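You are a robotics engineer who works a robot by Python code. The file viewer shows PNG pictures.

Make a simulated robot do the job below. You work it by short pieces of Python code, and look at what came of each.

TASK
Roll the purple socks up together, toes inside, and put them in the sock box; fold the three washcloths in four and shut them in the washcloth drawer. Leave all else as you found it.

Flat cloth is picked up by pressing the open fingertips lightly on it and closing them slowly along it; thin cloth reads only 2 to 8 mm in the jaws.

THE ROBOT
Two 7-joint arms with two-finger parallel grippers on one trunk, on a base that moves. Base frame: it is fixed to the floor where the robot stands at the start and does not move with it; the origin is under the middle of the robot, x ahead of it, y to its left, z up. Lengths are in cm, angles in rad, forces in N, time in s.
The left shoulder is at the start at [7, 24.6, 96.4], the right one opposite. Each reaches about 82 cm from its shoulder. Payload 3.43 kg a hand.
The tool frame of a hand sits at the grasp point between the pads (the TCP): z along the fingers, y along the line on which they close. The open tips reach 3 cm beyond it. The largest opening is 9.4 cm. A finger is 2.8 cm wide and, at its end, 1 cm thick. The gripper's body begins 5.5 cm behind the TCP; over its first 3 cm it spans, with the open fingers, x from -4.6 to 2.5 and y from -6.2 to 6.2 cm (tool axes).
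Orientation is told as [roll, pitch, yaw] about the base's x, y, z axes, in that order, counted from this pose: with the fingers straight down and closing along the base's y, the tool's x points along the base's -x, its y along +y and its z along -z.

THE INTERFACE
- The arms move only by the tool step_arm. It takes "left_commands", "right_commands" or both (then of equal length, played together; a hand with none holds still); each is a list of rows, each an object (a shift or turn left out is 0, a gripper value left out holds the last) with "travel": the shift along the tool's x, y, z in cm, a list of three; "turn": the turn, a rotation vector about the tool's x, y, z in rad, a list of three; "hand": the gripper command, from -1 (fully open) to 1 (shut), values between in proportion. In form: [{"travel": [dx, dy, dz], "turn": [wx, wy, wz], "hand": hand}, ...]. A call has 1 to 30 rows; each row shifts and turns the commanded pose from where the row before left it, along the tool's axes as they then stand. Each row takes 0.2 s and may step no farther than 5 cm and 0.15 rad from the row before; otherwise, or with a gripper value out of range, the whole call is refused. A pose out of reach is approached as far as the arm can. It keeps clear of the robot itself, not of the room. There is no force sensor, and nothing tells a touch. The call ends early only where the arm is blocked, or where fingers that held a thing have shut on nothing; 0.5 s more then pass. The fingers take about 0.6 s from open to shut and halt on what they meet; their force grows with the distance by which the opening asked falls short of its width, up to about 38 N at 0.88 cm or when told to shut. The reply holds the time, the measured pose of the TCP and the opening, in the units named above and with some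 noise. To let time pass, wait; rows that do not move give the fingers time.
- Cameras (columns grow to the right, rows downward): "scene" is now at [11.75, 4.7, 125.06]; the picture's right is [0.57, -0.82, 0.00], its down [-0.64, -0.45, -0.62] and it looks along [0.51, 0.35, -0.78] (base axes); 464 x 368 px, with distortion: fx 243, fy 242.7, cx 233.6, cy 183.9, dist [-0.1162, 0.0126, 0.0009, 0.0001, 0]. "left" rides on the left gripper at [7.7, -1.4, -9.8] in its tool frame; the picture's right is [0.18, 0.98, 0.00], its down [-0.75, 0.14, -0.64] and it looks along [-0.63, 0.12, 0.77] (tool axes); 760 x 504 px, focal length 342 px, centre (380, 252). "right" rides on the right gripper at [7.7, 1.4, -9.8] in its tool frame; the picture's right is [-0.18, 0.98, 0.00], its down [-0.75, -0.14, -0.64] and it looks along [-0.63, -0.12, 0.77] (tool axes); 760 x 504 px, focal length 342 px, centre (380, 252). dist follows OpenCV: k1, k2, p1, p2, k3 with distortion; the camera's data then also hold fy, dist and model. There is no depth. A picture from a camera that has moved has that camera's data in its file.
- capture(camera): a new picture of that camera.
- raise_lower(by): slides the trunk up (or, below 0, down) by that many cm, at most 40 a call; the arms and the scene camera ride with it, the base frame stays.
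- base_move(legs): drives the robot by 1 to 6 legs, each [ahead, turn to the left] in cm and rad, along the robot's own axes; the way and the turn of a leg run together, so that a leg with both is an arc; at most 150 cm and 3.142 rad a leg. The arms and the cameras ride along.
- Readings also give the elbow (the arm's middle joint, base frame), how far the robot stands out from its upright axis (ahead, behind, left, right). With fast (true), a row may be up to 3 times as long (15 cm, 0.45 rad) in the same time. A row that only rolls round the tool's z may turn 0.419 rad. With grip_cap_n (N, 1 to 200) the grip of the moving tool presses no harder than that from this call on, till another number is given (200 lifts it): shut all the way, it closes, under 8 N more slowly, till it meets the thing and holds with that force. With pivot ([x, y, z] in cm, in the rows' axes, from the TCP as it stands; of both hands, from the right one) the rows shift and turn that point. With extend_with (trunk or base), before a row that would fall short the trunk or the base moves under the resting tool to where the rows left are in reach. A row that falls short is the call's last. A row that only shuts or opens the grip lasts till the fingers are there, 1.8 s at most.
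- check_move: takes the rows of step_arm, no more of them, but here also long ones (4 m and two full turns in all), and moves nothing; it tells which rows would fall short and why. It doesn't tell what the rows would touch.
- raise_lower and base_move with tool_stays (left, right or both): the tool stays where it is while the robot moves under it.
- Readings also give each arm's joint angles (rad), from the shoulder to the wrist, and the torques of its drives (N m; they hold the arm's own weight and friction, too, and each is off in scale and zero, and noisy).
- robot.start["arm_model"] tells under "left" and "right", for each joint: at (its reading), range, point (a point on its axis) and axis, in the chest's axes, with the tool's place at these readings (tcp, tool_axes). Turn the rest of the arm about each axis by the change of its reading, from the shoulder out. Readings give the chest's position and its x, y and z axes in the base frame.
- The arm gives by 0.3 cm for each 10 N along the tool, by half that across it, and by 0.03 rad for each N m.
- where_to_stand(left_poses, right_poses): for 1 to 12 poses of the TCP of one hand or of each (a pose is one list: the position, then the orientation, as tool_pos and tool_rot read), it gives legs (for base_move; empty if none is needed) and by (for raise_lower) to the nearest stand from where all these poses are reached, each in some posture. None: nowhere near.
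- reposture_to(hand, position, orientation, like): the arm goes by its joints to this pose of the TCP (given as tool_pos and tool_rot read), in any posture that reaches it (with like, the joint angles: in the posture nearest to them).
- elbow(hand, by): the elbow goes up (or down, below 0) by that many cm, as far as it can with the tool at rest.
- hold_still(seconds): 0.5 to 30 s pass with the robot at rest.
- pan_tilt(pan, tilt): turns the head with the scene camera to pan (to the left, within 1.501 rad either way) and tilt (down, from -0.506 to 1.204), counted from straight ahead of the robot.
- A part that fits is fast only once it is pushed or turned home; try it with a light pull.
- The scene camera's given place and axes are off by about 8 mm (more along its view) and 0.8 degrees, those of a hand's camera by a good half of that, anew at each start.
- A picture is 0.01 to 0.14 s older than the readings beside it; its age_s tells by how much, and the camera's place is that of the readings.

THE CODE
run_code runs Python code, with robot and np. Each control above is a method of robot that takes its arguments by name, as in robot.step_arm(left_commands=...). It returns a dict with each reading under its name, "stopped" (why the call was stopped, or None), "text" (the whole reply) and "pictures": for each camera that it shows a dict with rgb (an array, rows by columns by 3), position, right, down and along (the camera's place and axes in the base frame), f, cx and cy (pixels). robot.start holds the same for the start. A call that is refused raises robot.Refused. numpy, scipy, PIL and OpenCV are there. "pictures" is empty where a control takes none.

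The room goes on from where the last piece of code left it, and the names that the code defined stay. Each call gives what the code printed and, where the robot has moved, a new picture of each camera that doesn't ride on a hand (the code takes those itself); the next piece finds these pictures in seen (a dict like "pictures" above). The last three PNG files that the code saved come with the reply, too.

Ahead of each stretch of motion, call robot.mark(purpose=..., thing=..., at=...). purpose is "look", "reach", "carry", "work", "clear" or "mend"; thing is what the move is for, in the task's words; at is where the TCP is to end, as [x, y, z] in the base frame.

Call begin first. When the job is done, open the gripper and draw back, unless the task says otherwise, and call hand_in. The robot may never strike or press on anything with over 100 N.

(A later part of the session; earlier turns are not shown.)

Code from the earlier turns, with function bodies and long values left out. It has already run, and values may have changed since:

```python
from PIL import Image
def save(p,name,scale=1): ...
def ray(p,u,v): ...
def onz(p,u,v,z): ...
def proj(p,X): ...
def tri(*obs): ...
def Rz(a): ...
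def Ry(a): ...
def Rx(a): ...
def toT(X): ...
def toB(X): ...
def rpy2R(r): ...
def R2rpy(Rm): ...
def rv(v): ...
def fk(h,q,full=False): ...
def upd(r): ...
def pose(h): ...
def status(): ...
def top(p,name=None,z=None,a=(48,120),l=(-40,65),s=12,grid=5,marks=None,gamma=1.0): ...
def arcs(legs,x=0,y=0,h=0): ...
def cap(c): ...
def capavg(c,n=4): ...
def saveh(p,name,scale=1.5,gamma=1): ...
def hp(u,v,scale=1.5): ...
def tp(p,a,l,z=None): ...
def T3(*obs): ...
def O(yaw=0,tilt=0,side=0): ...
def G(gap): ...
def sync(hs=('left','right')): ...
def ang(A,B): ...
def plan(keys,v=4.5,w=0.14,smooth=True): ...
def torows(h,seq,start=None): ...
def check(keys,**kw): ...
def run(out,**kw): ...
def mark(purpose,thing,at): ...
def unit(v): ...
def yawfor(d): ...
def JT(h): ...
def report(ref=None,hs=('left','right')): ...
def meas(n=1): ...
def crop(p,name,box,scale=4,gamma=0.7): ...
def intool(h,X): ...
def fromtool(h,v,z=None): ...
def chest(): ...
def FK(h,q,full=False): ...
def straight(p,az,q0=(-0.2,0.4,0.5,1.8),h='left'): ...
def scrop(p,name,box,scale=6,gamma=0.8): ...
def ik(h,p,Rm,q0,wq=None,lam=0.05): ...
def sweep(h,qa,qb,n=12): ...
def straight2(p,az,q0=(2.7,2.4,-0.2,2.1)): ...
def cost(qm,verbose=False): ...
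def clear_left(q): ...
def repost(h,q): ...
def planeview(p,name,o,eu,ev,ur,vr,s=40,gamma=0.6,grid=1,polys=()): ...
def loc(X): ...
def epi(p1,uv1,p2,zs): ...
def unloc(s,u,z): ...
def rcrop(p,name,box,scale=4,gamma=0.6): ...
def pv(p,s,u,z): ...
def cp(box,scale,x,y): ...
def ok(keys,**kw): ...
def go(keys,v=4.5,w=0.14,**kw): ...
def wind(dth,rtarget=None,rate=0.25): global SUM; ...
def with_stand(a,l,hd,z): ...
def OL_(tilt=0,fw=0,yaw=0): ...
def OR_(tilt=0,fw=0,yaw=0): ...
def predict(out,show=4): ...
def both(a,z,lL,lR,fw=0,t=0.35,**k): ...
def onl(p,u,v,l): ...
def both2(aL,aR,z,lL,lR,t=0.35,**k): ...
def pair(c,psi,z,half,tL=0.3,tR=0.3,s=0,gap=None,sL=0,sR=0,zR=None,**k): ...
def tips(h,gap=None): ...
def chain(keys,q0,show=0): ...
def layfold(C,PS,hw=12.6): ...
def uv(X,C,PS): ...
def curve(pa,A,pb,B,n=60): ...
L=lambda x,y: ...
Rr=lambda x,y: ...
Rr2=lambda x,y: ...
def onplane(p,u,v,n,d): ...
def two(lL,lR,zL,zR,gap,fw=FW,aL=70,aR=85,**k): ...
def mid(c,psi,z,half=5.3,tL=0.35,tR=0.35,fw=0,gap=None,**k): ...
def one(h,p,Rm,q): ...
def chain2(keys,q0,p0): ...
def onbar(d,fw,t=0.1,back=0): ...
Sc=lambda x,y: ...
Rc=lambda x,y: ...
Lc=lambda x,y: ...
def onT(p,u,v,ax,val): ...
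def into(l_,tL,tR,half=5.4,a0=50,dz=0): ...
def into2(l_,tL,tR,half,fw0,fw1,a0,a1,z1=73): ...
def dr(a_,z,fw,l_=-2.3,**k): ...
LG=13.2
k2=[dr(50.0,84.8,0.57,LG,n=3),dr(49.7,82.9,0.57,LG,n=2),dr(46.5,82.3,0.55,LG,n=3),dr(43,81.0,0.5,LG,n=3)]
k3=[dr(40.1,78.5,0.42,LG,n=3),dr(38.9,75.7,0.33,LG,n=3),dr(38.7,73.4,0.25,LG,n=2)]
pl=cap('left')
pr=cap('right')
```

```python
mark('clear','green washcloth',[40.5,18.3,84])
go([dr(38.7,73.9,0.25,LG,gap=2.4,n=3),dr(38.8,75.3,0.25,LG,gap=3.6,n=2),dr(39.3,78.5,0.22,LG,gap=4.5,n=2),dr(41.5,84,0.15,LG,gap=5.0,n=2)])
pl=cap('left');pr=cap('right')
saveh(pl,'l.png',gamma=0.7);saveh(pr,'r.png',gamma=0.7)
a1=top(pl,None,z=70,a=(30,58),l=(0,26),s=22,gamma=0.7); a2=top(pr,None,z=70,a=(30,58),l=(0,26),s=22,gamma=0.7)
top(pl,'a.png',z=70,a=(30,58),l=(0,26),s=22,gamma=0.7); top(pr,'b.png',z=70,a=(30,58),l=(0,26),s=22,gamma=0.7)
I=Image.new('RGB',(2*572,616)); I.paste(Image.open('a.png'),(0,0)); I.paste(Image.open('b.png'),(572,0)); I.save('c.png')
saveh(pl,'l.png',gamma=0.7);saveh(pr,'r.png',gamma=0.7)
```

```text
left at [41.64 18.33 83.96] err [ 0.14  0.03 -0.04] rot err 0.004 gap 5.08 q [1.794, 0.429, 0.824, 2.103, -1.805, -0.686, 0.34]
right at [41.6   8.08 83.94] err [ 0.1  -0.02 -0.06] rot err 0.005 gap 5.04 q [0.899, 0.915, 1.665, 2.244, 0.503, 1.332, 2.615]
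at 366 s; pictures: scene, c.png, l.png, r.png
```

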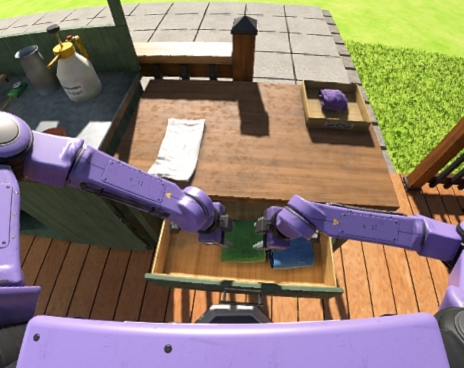

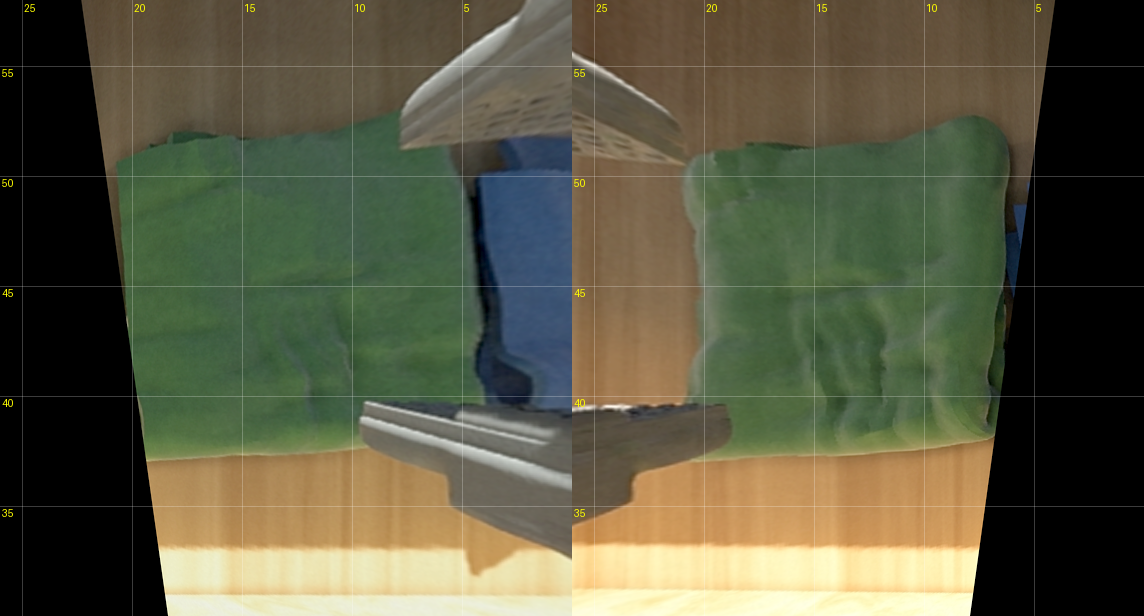

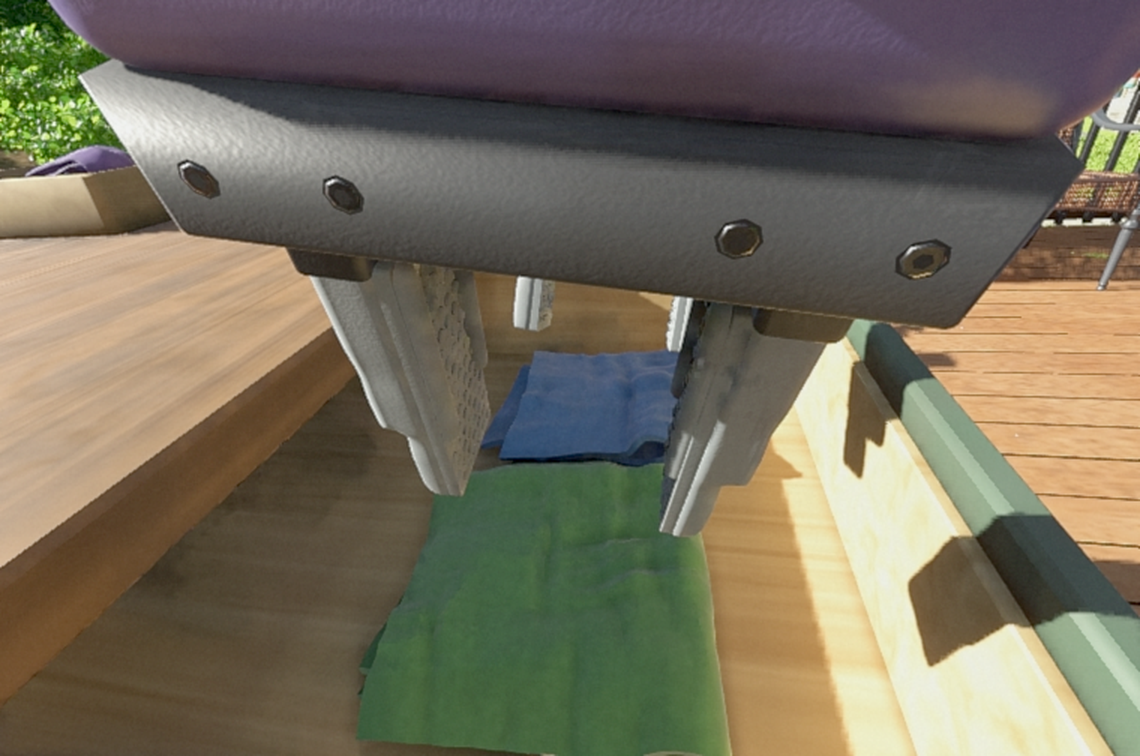

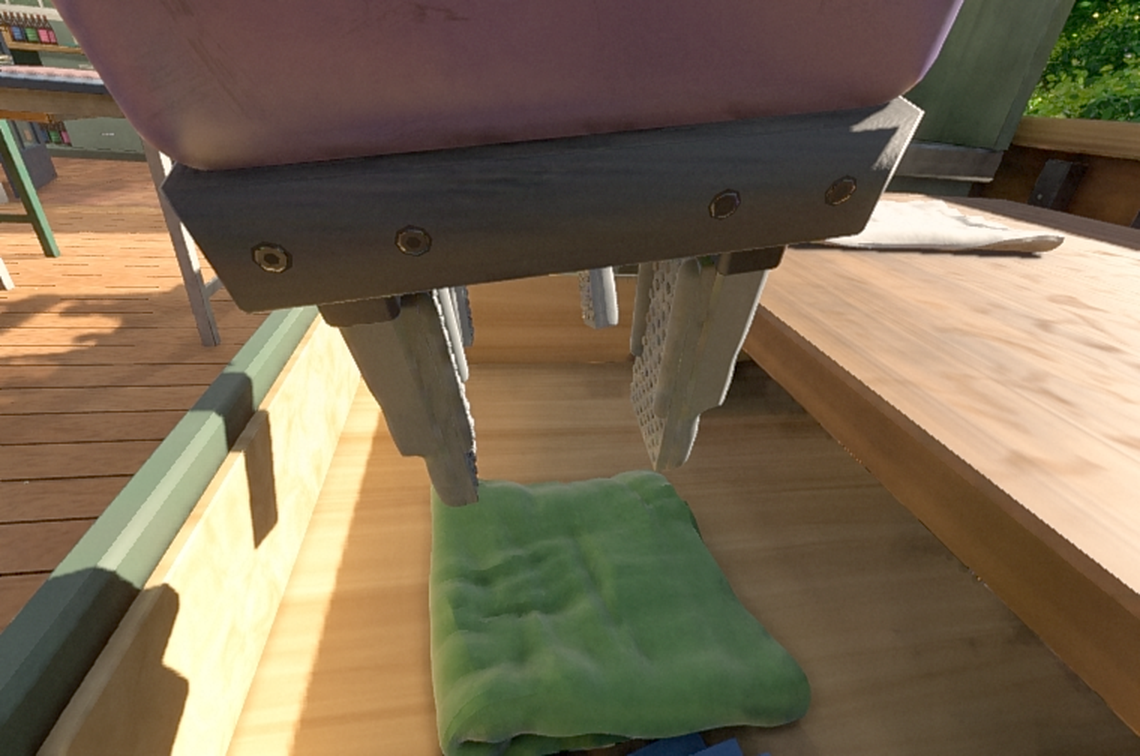

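```python
HW=(5.1,5.1); tL=0.25; tR=0.4
keys=[mid((45,17),0,92,HW,0.31,0.35,0.08,gap=5.6),mid((52.5,27),0,95,HW,0.28,0.38,0.0,gap=5.6),mid((61.2,36.2),0,93.5,HW,tL,tR,0,gap=5.6)]
out=plan(keys); print(len(out['left']),ok(out)); predict(out)
top(seen['scene'],'c.png',z=83,a=(40,110),l=(10,90),s=12)
```

```text
9 True
left 0 [42.67 19.57 86.67] [ 1.87  0.49  0.84  2.12 -1.62 -0.7   0.19] 0.0 elb [ 35.11  51.99 124.62]
left 4 [50.   28.77 94.  ] [ 1.96  0.76  0.95  1.95 -0.97 -1.05 -0.39] 0.0 elb [ 30.23  58.27 125.47]
left 8 [61.2 41.3 93.5] [ 1.8   0.74  1.02  1.37 -0.69 -1.33 -0.83] 0.0 elb [ 31.53  57.72 122.4 ]
right 0 [42.67  9.37 86.67] [0.96 0.87 1.7  2.23 0.59 1.4  2.58] 0.0 elb [ 32.74 -29.51 106.96]
right 4 [50.   18.57 94.  ] [1.17 0.51 1.8  1.84 0.83 1.58 2.45] 0.0 elb [ 39.5  -20.21 108.69]
right 8 [61.2 31.1 93.5] [ 1.28 -0.09  1.83  0.88  0.95  1.5   2.11] 0.0 elb [ 40.94  -3.08 111.13]
at 366 s; pictures: scene, c.png
```

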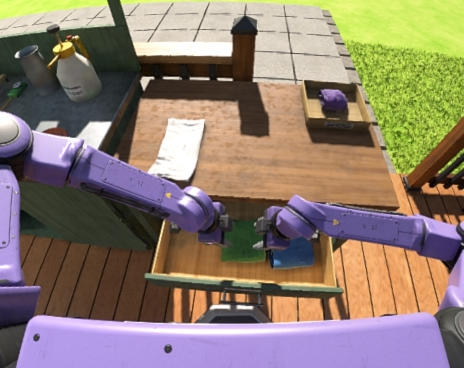

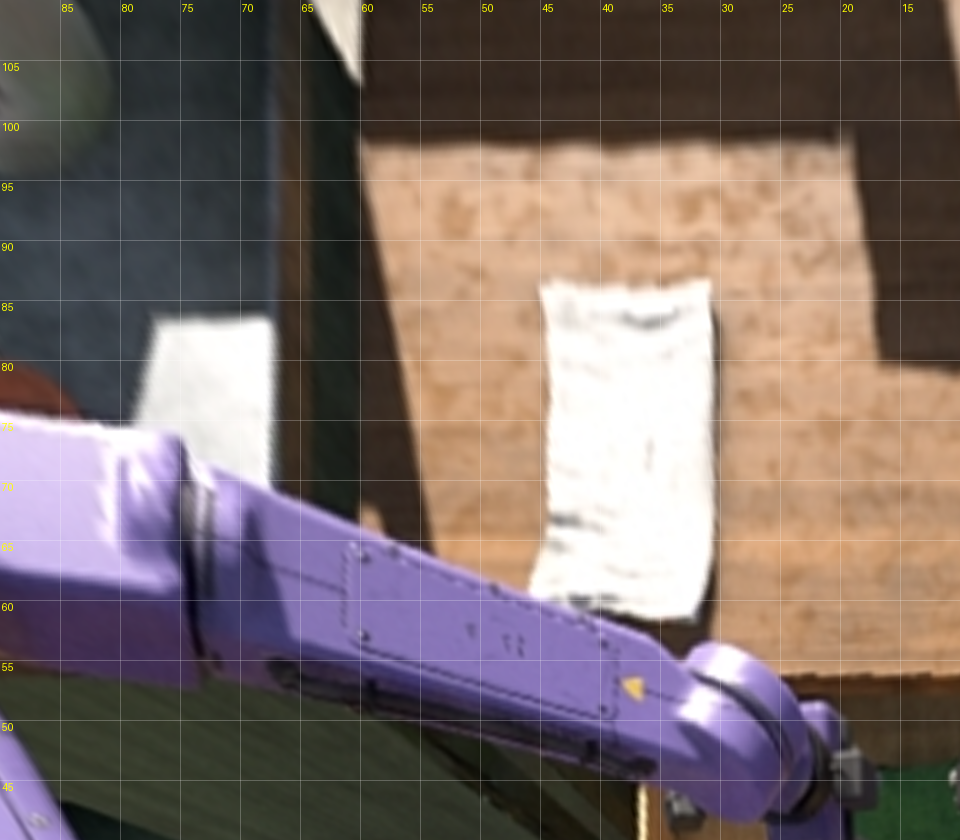

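```python
LW=28.1
k=keys+[mid((61.4,36.3),0,85.6,HW,tL,tR),mid((61.4,36.3),0,100,HW,tL,tR)]
k+= [dr(52,99.5,0.1,31),dr(46,96,0.25,LW),dr(45,91,0.4,LW),dr(46.5,86.5,0.55,LW),dr(50.0,84.8,0.57,LW),dr(49.7,82.9,0.57,LW),dr(46.5,82.3,0.55,LW),dr(43,81.0,0.5,LW),dr(40.1,78.5,0.42,LW),dr(38.9,75.7,0.33,LW),dr(38.7,73.4,0.25,LW)]
out=plan(k); print(len(out['left']),ok(out)); predict(out,show=2)
```

```text
31 True
left 0 [42.67 19.57 86.67] [ 1.87  0.49  0.84  2.12 -1.62 -0.7   0.19] 0.0 elb [ 35.11  51.99 124.62]
left 2 [45.  22.1 92. ] [ 1.97  0.61  0.91  2.11 -1.25 -0.85 -0.08] 0.0 elb [ 32.63  55.02 126.54]
left 4 [50.   28.77 94.  ] [ 1.96  0.76  0.95  1.95 -0.97 -1.05 -0.39] 0.0 elb [ 30.23  58.27 125.47]
left 6 [55.4  35.17 94.5 ] [ 1.91  0.79  0.98  1.7  -0.8  -1.21 -0.61] 0.0 elb [ 29.96  58.91 124.29]
left 8 [61.2 41.3 93.5] [ 1.8   0.74  1.02  1.37 -0.69 -1.33 -0.83] 0.0 elb [ 31.53  57.72 122.4 ]
left 10 [61.4 41.4 85.6] [ 1.63  0.68  1.02  1.26 -0.76 -1.18 -0.94] 0.0 elb [ 32.96  56.41 118.58]
left 12 [61.4 41.4 92.8] [ 1.79  0.73  1.02  1.35 -0.69 -1.32 -0.84] 0.0 elb [ 31.75  57.55 122.04]
left 14 [ 61.4  41.4 100. ] [ 1.92  0.75  1.04  1.38 -0.6  -1.47 -0.76] 0.0 elb [ 30.69  57.94 125.04]
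left 16 [55.13 37.87 99.67] [ 2.02  0.9   1.    1.78 -0.8  -1.31 -0.58] 0.0 elb [ 26.96  61.02 125.8 ]
left 18 [49.   34.65 97.75] [ 2.07  1.03  0.95  2.12 -1.12 -1.15 -0.37] 0.0 elb [ 23.99  63.15 125.13]
left 20 [45.5 33.2 93.5] [ 1.98  1.11  0.88  2.32 -1.61 -1.   -0.14] 0.0 elb [ 22.66  64.34 122.82]
left 22 [45.75 33.2  88.75] [ 1.78  1.11  0.87  2.33 -2.1  -0.89  0.05] 0.0 elb [ 23.04  64.47 119.88]
left 24 [50.  33.2 84.8] [ 1.62  1.    0.92  2.15 -2.36 -0.78  0.15] 0.0 elb [ 25.89  62.86 117.73]
left 26 [46.5 33.2 82.3] [ 1.53  1.04  0.91  2.2  -2.49 -0.81  0.23] 0.0 elb [ 24.78  63.44 116.14]
left 28 [40.1 33.2 78.5] [ 1.45  1.07  0.85  2.25 -2.52 -0.83  0.27] 0.0 elb [ 23.75  63.84 114.72]
left 30 [38.7 33.2 73.4] [ 1.42  0.93  0.8   2.1  -2.36 -0.72  0.19] 0.0 elb [ 26.7   61.8  113.62]
right 0 [42.67  9.37 86.67] [0.96 0.87 1.7  2.23 0.59 1.4  2.58] 0.0 elb [ 32.74 -29.51 106.96]
right 2 [45.  11.9 92. ] [1.08 0.77 1.78 2.16 0.74 1.53 2.52] 0.0 elb [ 35.55 -27.19 108.42]
right 4 [50.   18.57 94.  ] [1.17 0.51 1.8  1.84 0.83 1.58 2.45] 0.0 elb [ 39.5  -20.21 108.69]
right 6 [55.4  24.97 94.5 ] [1.23 0.24 1.81 1.45 0.89 1.57 2.32] 0.0 elb [ 41.43 -12.63 109.51]
right 8 [61.2 31.1 93.5] [ 1.28 -0.09  1.83  0.88  0.95  1.5   2.11] 0.0 elb [ 40.94  -3.08 111.13]
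right 10 [61.4 31.2 85.6] [ 1.16 -0.17  1.83  0.69  0.95  1.36  2.03] 0.0 elb [ 39.21  -0.89 108.19]
right 12 [61.4 31.2 92.8] [ 1.27 -0.11  1.83  0.85  0.95  1.49  2.09] 0.0 elb [ 40.77  -2.68 110.93]
right 14 [ 61.4  31.2 100. ] [ 1.39 -0.09  1.86  0.91  0.97  1.61  2.1 ] 0.0 elb [ 41.65  -3.18 114.36]
right 16 [55.13 27.67 99.67] [1.31 0.18 1.84 1.45 0.86 1.61 2.37] 0.0 elb [ 42.18 -10.74 111.92]
right 18 [49.   24.45 97.75] [1.24 0.35 1.78 1.84 0.68 1.59 2.58] 0.0 elb [ 41.2  -15.83 110.07]
right 20 [45.5 23.  93.5] [1.17 0.42 1.66 2.04 0.41 1.53 2.75] 0.0 elb [ 39.98 -17.92 108.02]
right 22 [45.75 23.   88.75] [1.1  0.42 1.54 2.02 0.15 1.45 2.84] 0.0 elb [ 39.02 -17.92 105.9 ]
right 24 [50.  23.  84.8] [1.04 0.41 1.52 1.87 0.07 1.29 2.85] 0.0 elb [ 38.3  -17.55 104.38]
right 26 [46.5 23.  82.3] [ 0.98  0.4   1.47  1.9  -0.03  1.31  2.91] 0.0 elb [ 37.38 -17.5  102.88]
right 28 [40.1 23.  78.5] [ 0.89  0.39  1.42  1.93 -0.04  1.33  2.98] 0.0 elb [ 35.75 -17.3  100.59]
right 30 [38.7 23.  73.4] [0.8  0.37 1.44 1.8  0.14 1.18 2.94] 0.0 elb [ 34.24 -16.91  98.78]
at 366 s; pictures: scene
```

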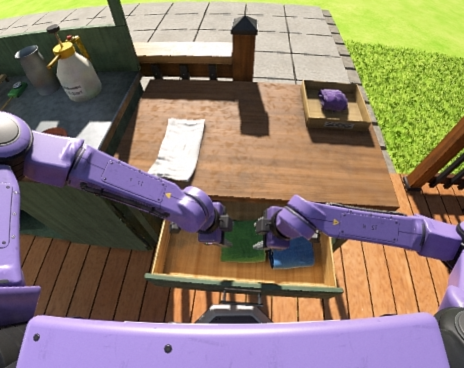

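```python
mark('reach','white washcloth',[71.9,42.2,85.6])
go(keys)
upd(robot.base_move(legs=[[10.5,0]])); sync(); status()
pl=cap('left');pr=cap('right')
top(pl,'a.png',z=83,a=(53,91),l=(23,51),s=22,gamma=1.6); top(pr,'b.png',z=83,a=(53,91),l=(23,51),s=22,gamma=1.6)
I=Image.new('RGB',(2*616,836)); I.paste(Image.open('a.png'),(0,0)); I.paste(Image.open('b.png'),(616,0)); I.save('c.png')
saveh(pl,'l.png',gamma=1.4);saveh(pr,'r.png',gamma=1.4)
```

```text
left at [61.37 41.34 93.43] err [ 0.17  0.04 -0.07] rot err 0.005 gap 5.63 q [1.836, 0.712, 0.958, 1.358, -0.644, -1.3, -0.867]
right at [61.37 31.03 93.48] err [ 0.17 -0.07 -0.02] rot err 0.006 gap 5.43 q [1.29, -0.096, 1.824, 0.864, 0.974, 1.497, 2.1]
left [71.75 42.19 93.48] [ 0.   -0.25 -1.58] gap 5.63 q [1.838, 0.712, 0.958, 1.36, -0.646, -1.299, -0.866] elb [ 42.25  58.14 123.1 ]
right [71.73 31.91 93.49] [ 0.   -0.4   1.57] gap 5.43 q [1.29, -0.094, 1.822, 0.866, 0.97, 1.496, 2.101] elb [ 51.42  -2.11 111.3 ]
t 370.8 base [15.31 13.89] 0.085 chest [ 15.31  14.18 118.54] out [65.0, 27.0, 50.0, 31.0] stopped None
at 371 s; pictures: scene, c.png, l.png, r.png
```

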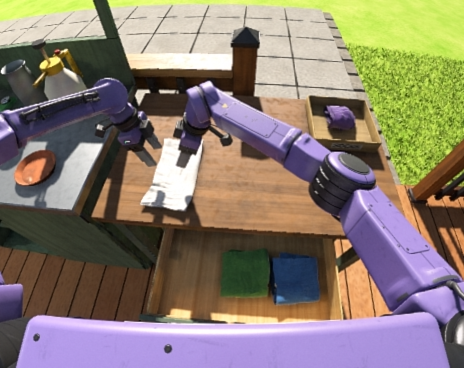

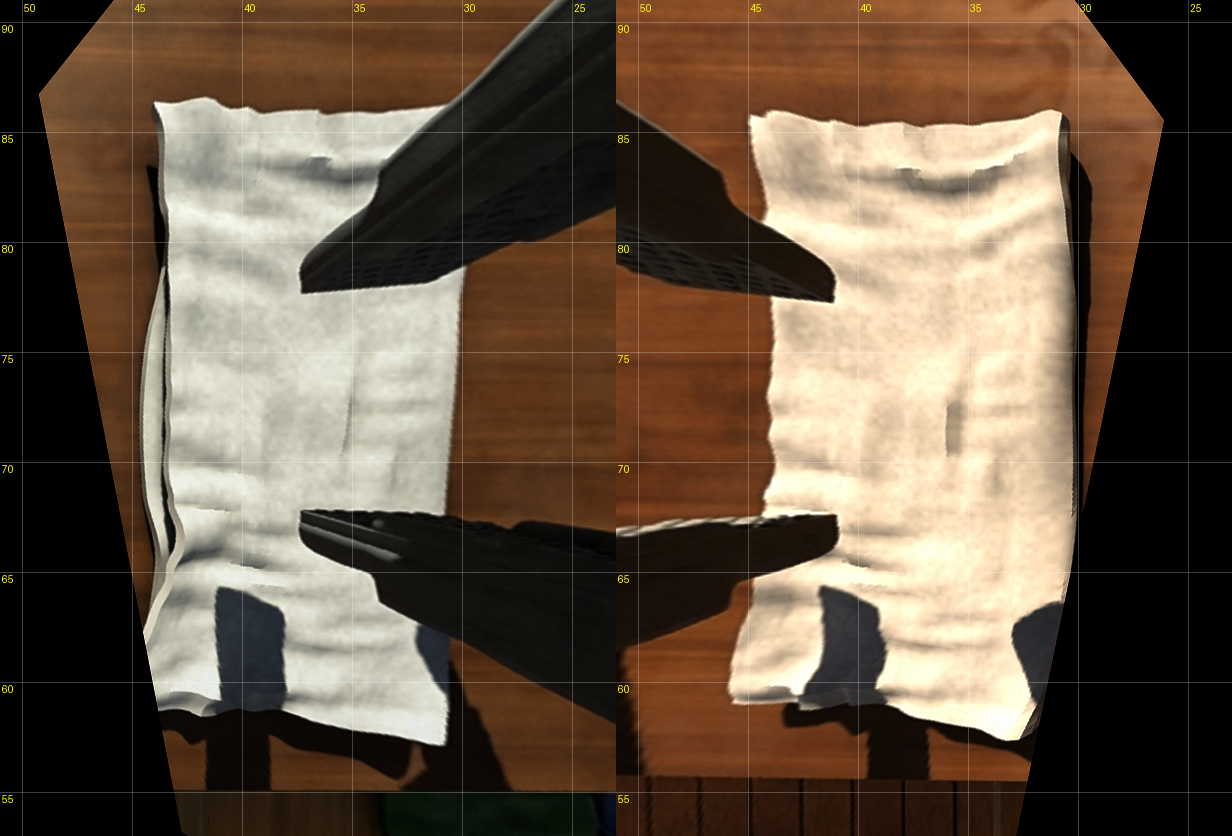

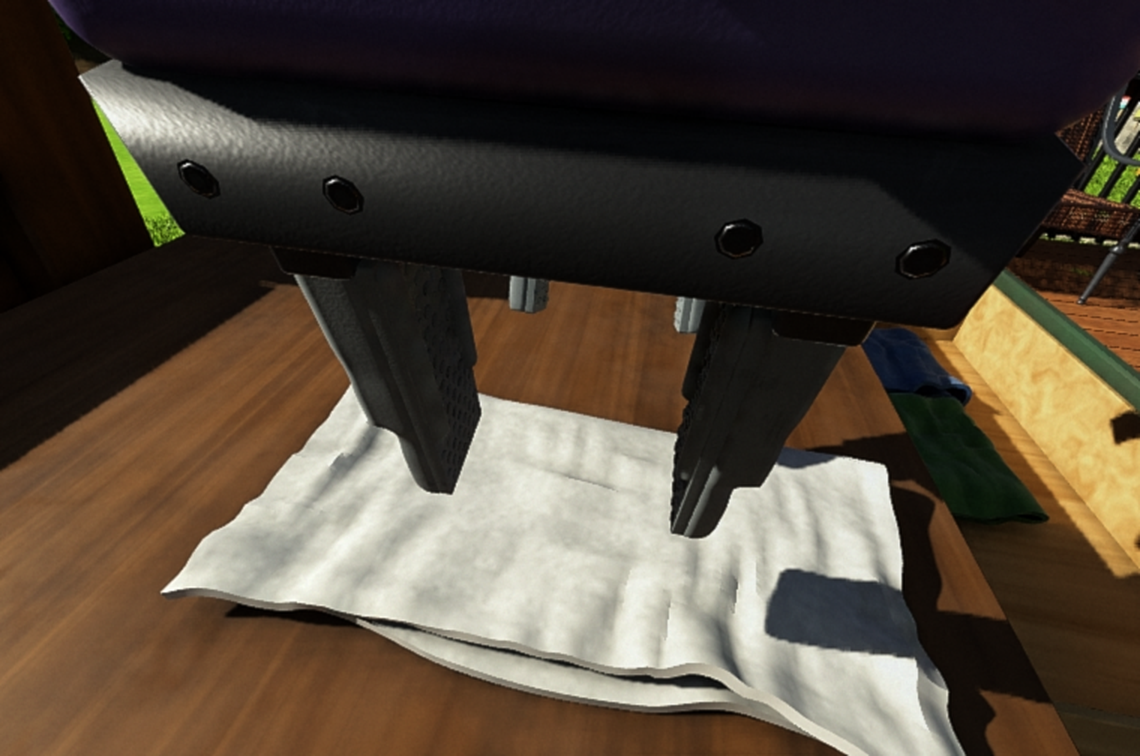

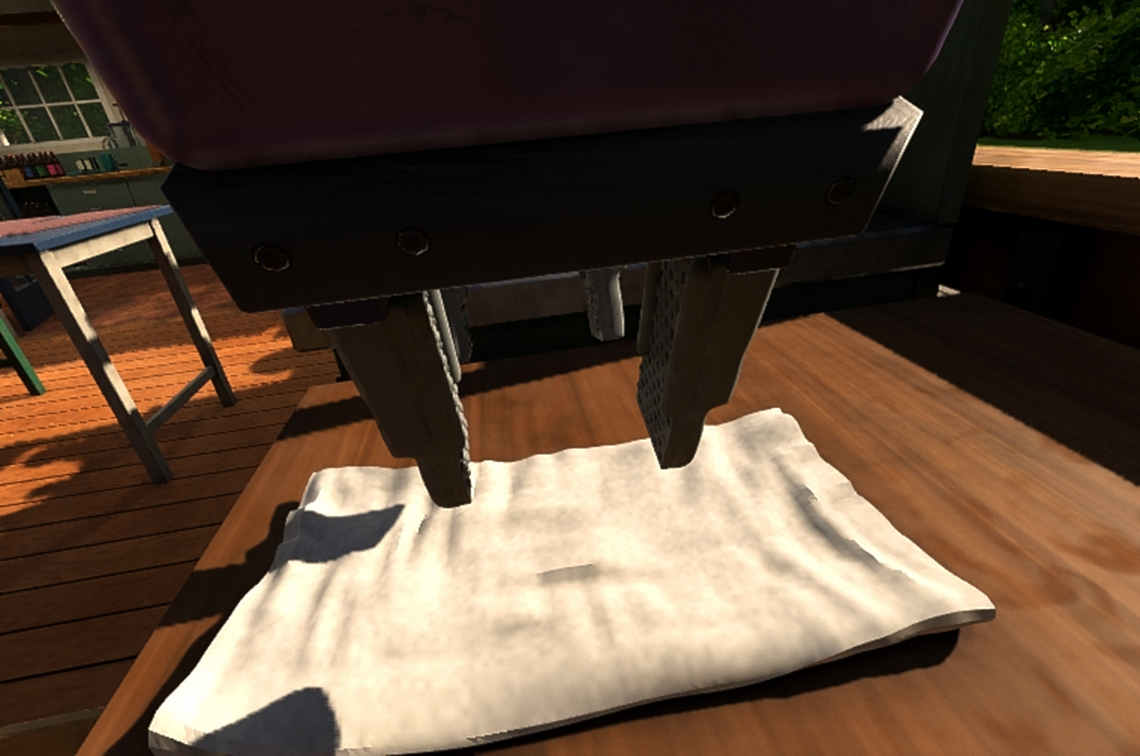

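```python
HW=(5.0,5.0); cW=(71.75,37.0); psW=-0.035
go([mid(cW,psW,88.5,HW,tL,tR,gap=5.6),mid(cW,psW,86.4,HW,tL,tR,n=2),mid(cW,psW,85.55,HW,tL,tR,n=2)])
eL=pose('left')[0][2]-85.55; eR=pose('right')[0][2]-85.55
if min(eL,eR)>0.1:
    mark('work','white washcloth',[71.9,42,85.55])
    go([mid(cW,psW,85.55,HW,tL,tR,gap=0,n=10),mid(cW,psW,85.55,HW,tL,tR,gap=0,n=1)])
pl=cap('left');pr=cap('right')
saveh(pl,'l.png',gamma=1.2);saveh(pr,'r.png',gamma=1.2)
```

```text
left at [72.02 42.01 85.82] err [0.1  0.01 0.27] rot err 0.004 gap 5.63 q [1.676, 0.641, 0.941, 1.244, -0.684, -1.161, -1.007]
right at [71.65 32.01 85.85] err [0.07 0.   0.3 ] rot err 0.004 gap 5.43 q [1.168, -0.152, 1.805, 0.735, 0.956, 1.344, 2.101]
left at [71.98 41.92 85.84] err [ 0.05 -0.08  0.29] rot err 0.006 gap 0.83 q [1.676, 0.637, 0.941, 1.243, -0.677, -1.164, -1.012]
right at [71.6  32.03 85.92] err [0.03 0.03 0.37] rot err 0.005 gap 0.85 q [1.169, -0.15, 1.805, 0.737, 0.958, 1.344, 2.1]
at 377 s; pictures: scene, l.png, r.png
```

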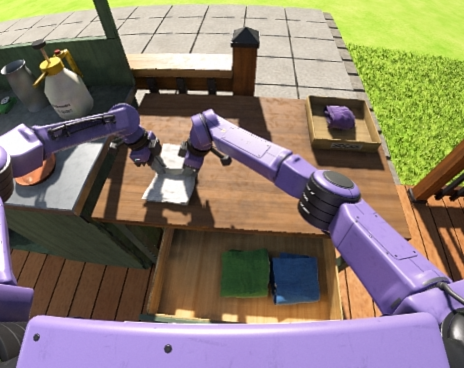

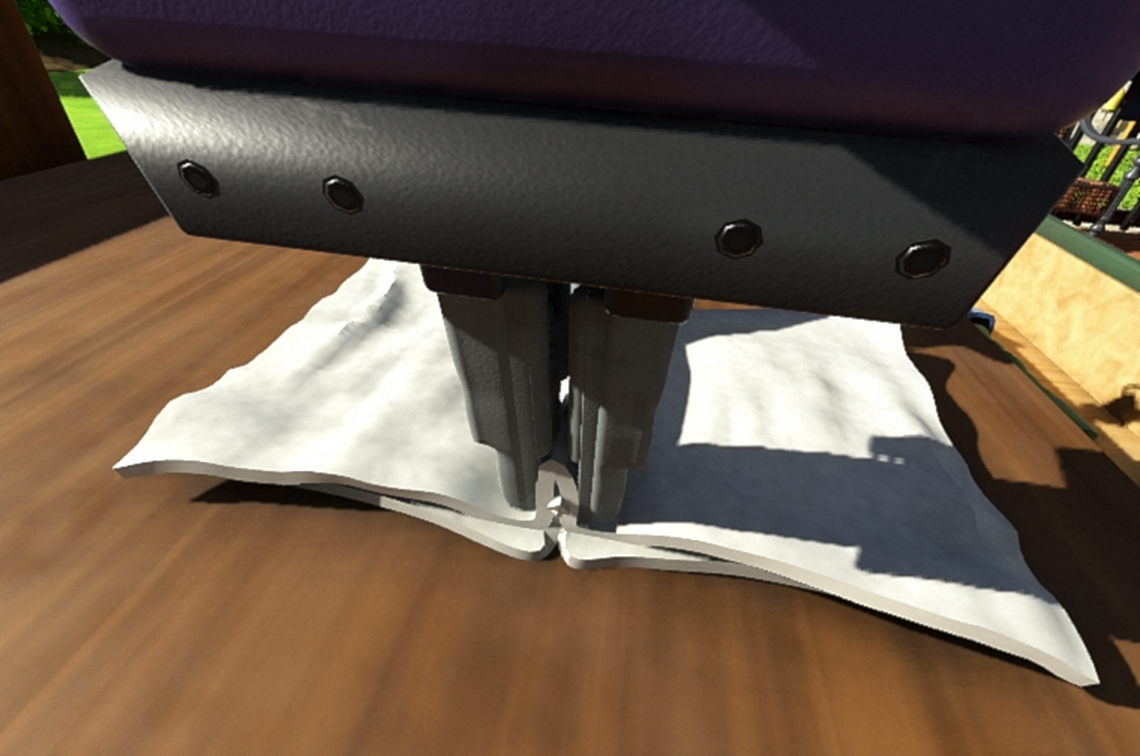

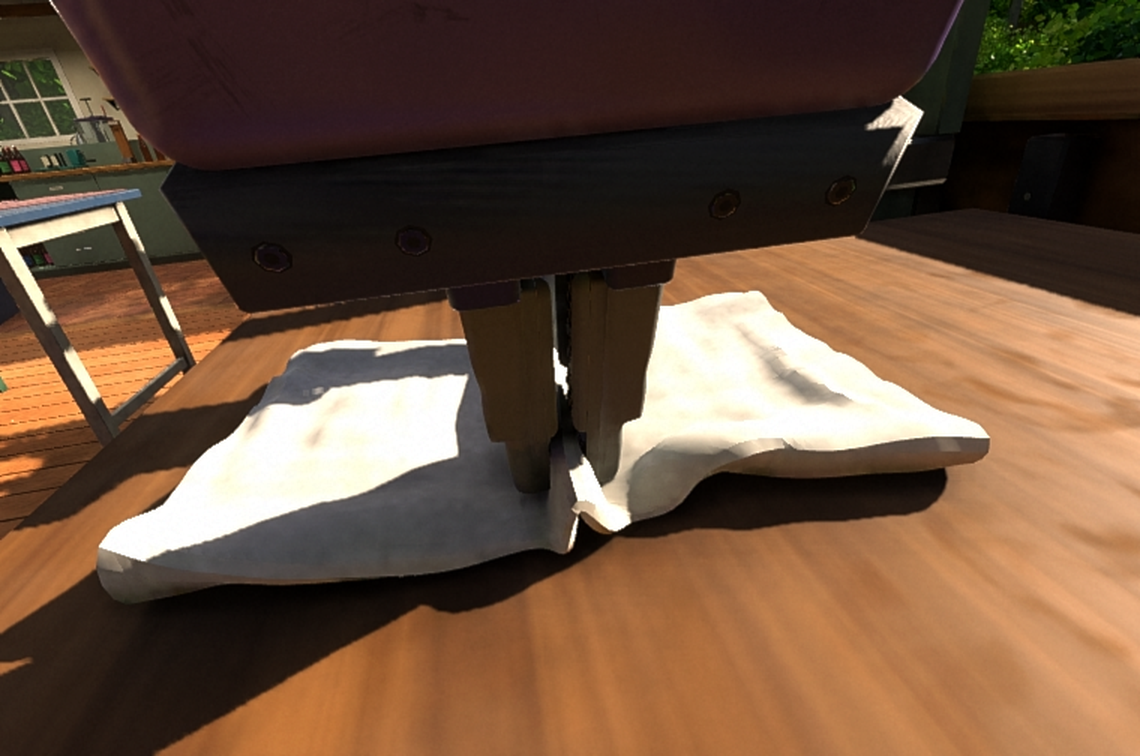

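```python
mark('work','white washcloth',[71.3,41.5,100])
go([mid(cW,psW,89.5,HW,tL,tR,n=3),mid(cW,psW,94,HW,tL,tR,n=3),mid((71.3,36.5),-0.02,100,HW,tL,tR,n=4)])
pl=cap('left');pr=cap('right')
saveh(pl,'l.png',gamma=1.0);saveh(pr,'r.png',gamma=1.0)
ps=cap('scene'); Image.fromarray(np.asarray(ps['rgb'])[90:260,80:280]).resize((1000,850),Image.LANCZOS).save('s.png')
```

```text
left at [71.54 41.47 99.89] err [ 0.14 -0.03 -0.11] rot err 0.005 gap 0.81 q [1.963, 0.726, 0.97, 1.403, -0.562, -1.429, -0.796]
right at [71.35 31.54 99.86] err [ 0.15  0.04 -0.14] rot err 0.007 gap 0.83 q [1.393, -0.045, 1.833, 0.977, 0.99, 1.595, 2.169]
at 381 s; pictures: scene, l.png, r.png, s.png
```

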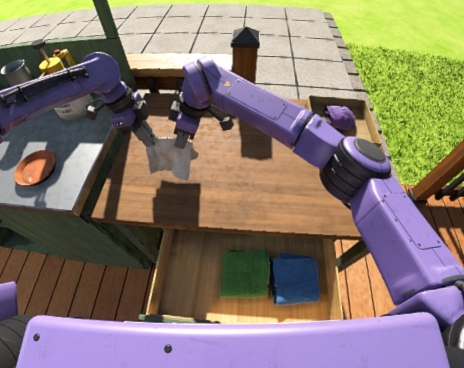

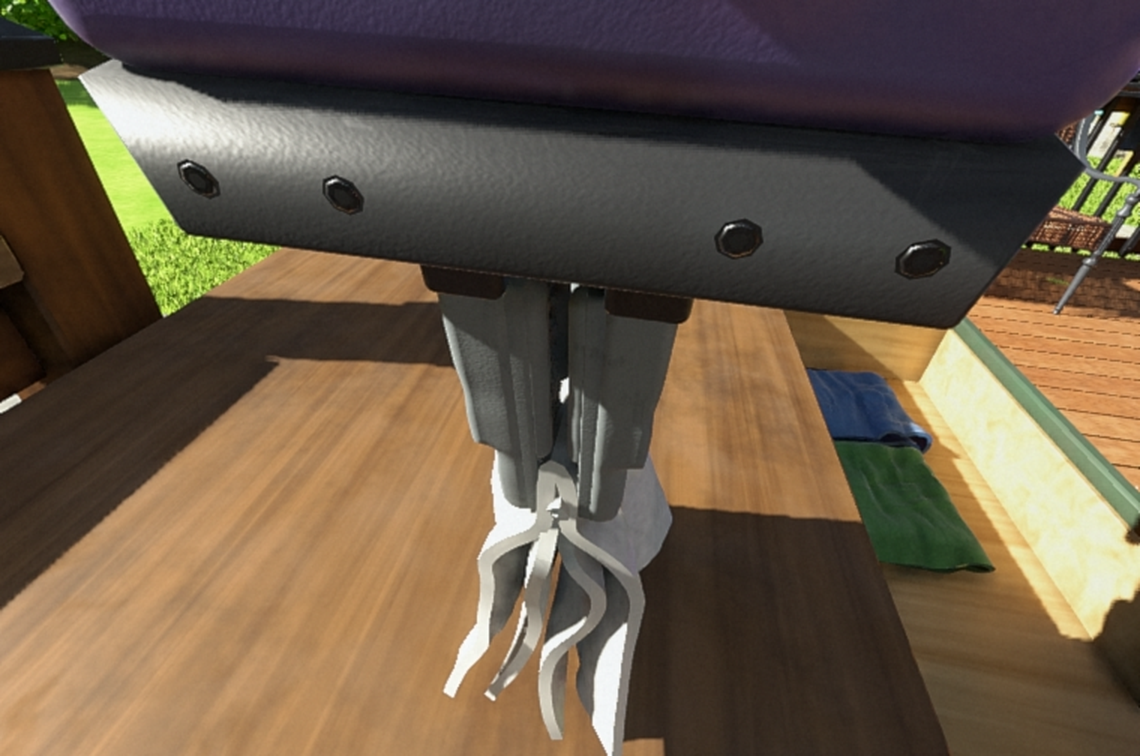

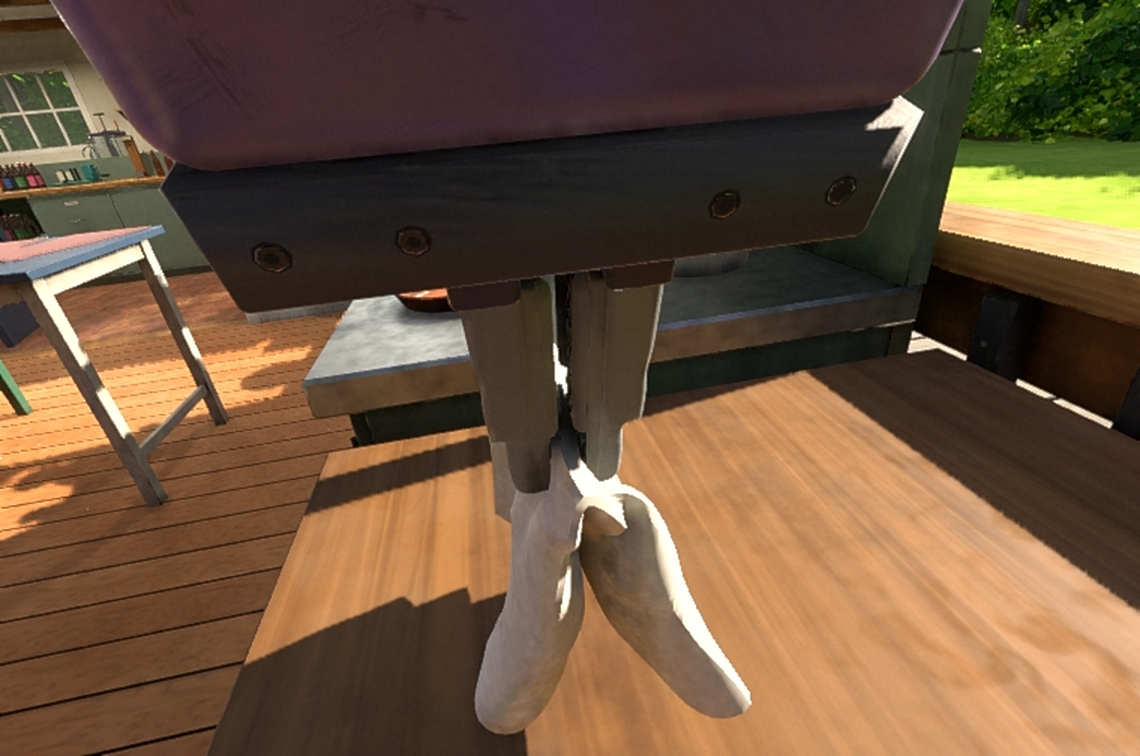

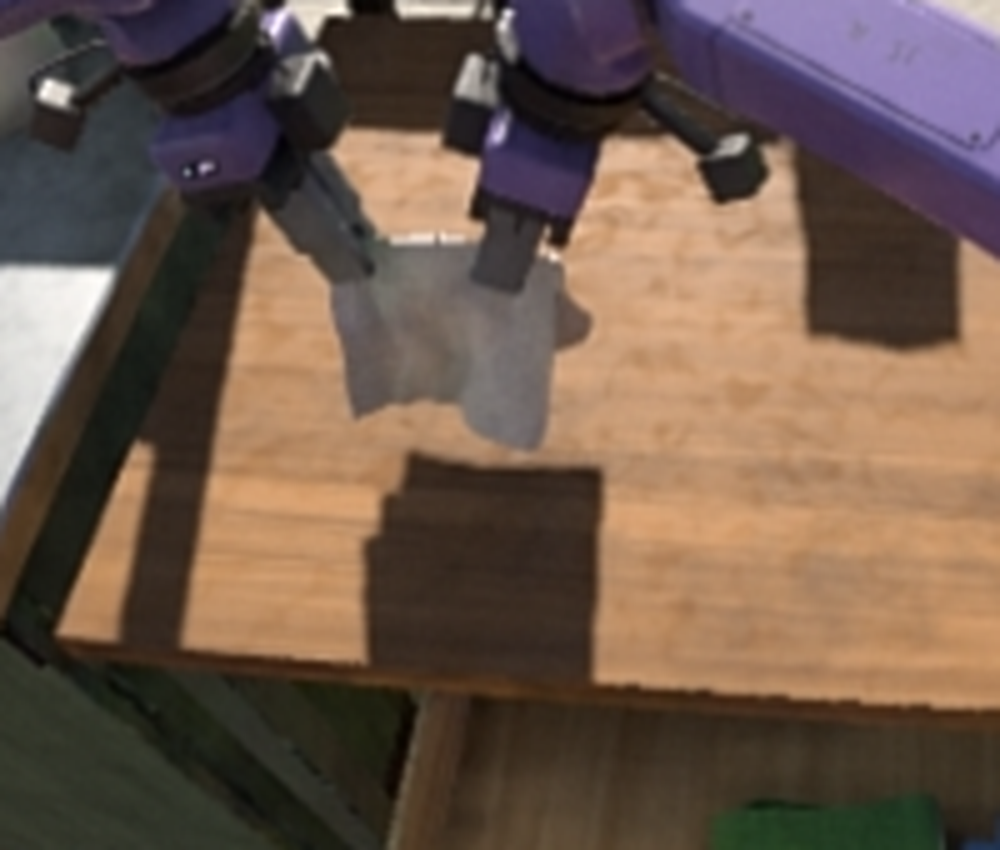

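```python
print('near corner',T3((pr,*hp(505,728)),(ps,80+528/5,90+445/5)))
LW=28.2
mark('carry','white washcloth',[38.7,33.2,73.4])
upd(robot.base_move(legs=[[-10.5,0]])); sync(); status()
k1=[dr(52,99.5,0.1,31),dr(46,96,0.25,LW),dr(45,91,0.4,LW),dr(46.5,86.5,0.55,LW)]
go(k1,v=4)
pl=cap('left');pr=cap('right')
saveh(pl,'l.png',gamma=0.9);saveh(pr,'r.png',gamma=0.9)
```

```text
near corner (array([67.86, 32.81, 85.02]), [0.21, 0.21])
left [61.06 40.7  99.8 ] [-0.   -0.26 -1.59] gap 0.81 q [1.965, 0.728, 0.97, 1.405, -0.562, -1.429, -0.796] elb [ 30.65  57.52 126.  ]
right [60.88 30.74 99.81] [ 0.01 -0.4   1.55] gap 0.83 q [1.393, -0.042, 1.833, 0.981, 0.993, 1.595, 2.162] elb [ 41.87  -4.42 114.3 ]
t 382.7 base [ 4.77 13.63] 0.077 chest [  5.05  13.4  118.61] out [65.0, 27.0, 50.0, 31.0] stopped None
left at [46.34 33.12 86.56] err [-0.16 -0.08  0.06] rot err 0.007 gap 0.76 q [1.792, 1.035, 0.757, 2.29, -2.365, -0.808, 0.236]
right at [46.42 23.16 86.59] err [-0.08 -0.04  0.09] rot err 0.003 gap 0.81 q [0.946, 0.414, 1.599, 1.983, -0.023, 1.445, 2.768]
at 386 s; pictures: scene, l.png, r.png
```

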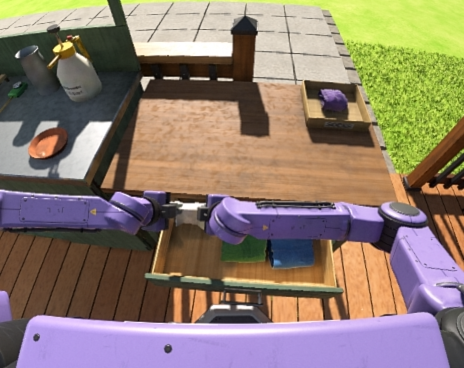

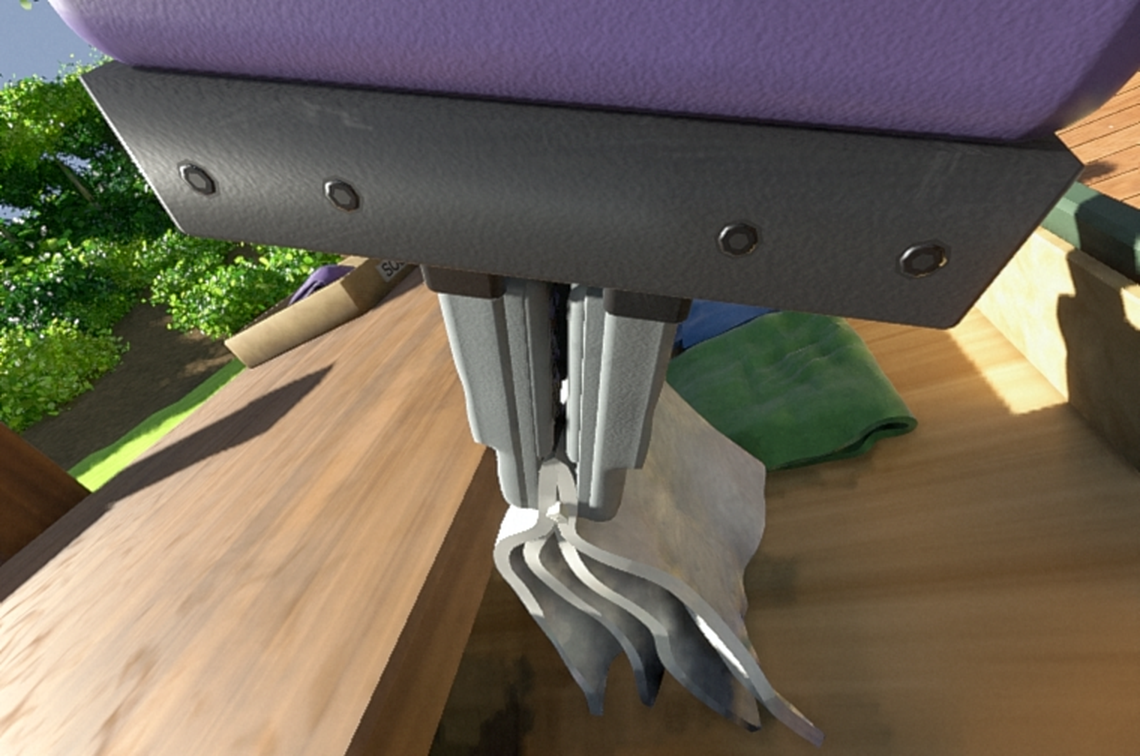

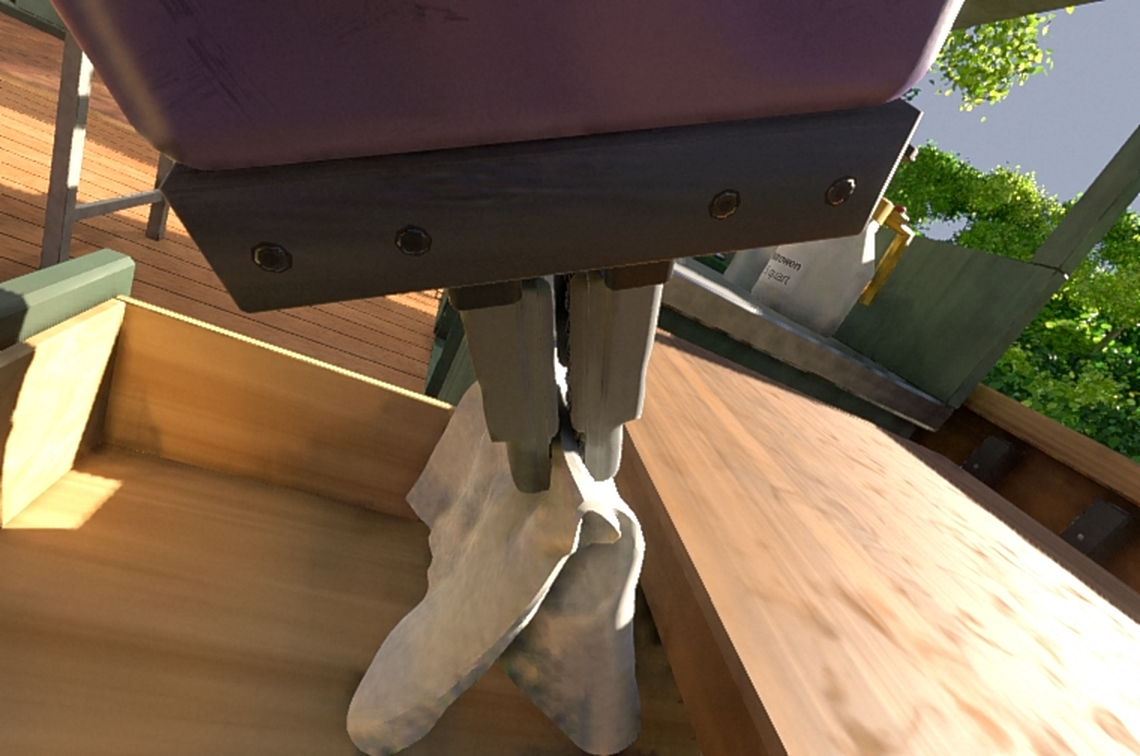

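```python
print('near-left corner',T3((pr,*hp(406,498)),(pl,*hp(820,742))))
print('near-right corner',T3((pr,*hp(352,725)),(pl,*hp(764,467))))
for z in (71,72): print(z,onT(pr,*hp(365,750),2,z),onT(pr,*hp(605,755),2,z), onT(pl,*hp(595,714),2,z),onT(pl,*hp(647,705),2,z),onT(pl,*hp(756,730),2,z))
print('wall foot',onT(pr,*hp(105,445),2,68.4),onT(pr,*hp(400,517),2,68.4),'wall top',onT(pr,*hp(125,301),2,76.8),onT(pr,*hp(440,406),2,76.8))
print('green left edge',onT(pl,*hp(790,467),2,69.2),onT(pl,*hp(900,435),2,69.2))
print(tips('left'),tips('right'))
```

```text
near-left corner (array([45.17, 34.92, 72.49]), [0.69, 0.69])
near-right corner (array([44.99, 23.  , 72.97]), [0.35, 0.35])
71 [46.3  23.44 71.  ] [56.31 24.13 71.  ] [53.62 33.27 71.  ] [51.22 33.   71.  ] [46.84 33.99 71.  ]
72 [46.09 22.88 72.  ] [55.6  23.54 72.  ] [53.04 33.72 72.  ] [50.75 33.46 72.  ] [46.58 34.41 72.  ]
wall foot [31.17 38.03 68.4 ] [46.57 38.22 68.4 ] wall top [30.92 37.95 76.8 ] [45.95 38.03 76.8 ]
green left edge [43.86 19.66 69.2 ] [38.   19.07 69.2 ]
[array([47.69, 33.63, 83.6 ]), array([48.34, 33.63, 83.99])] [array([48.46, 23.13, 84.01]), array([47.77, 23.13, 83.59])]
at 386 s; pictures: none, as the robot has not moved
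```

```python
LW=28.0
k2=[dr(50.1,84.8,0.57,LW,n=3),dr(49.8,82.7,0.57,LW,n=2),dr(46.5,82.0,0.55,LW,n=3),dr(43,80.8,0.5,LW,n=3)]
go(k2)
pl=cap('left');pr=cap('right')
saveh(pl,'l.png',gamma=0.8);saveh(pr,'r.png',gamma=0.8)
```

```text
left at [42.89 32.94 80.87] err [-0.11 -0.06  0.07] rot err 0.005 gap 0.76 q [1.593, 1.018, 0.766, 2.257, -2.576, -0.815, 0.361]
right at [42.95 22.98 80.86] err [-0.05 -0.02  0.06] rot err 0.005 gap 0.78 q [0.714, 0.407, 1.641, 1.944, -0.166, 1.407, 2.737]
at 391 s; pictures: scene, l.png, r.png
```

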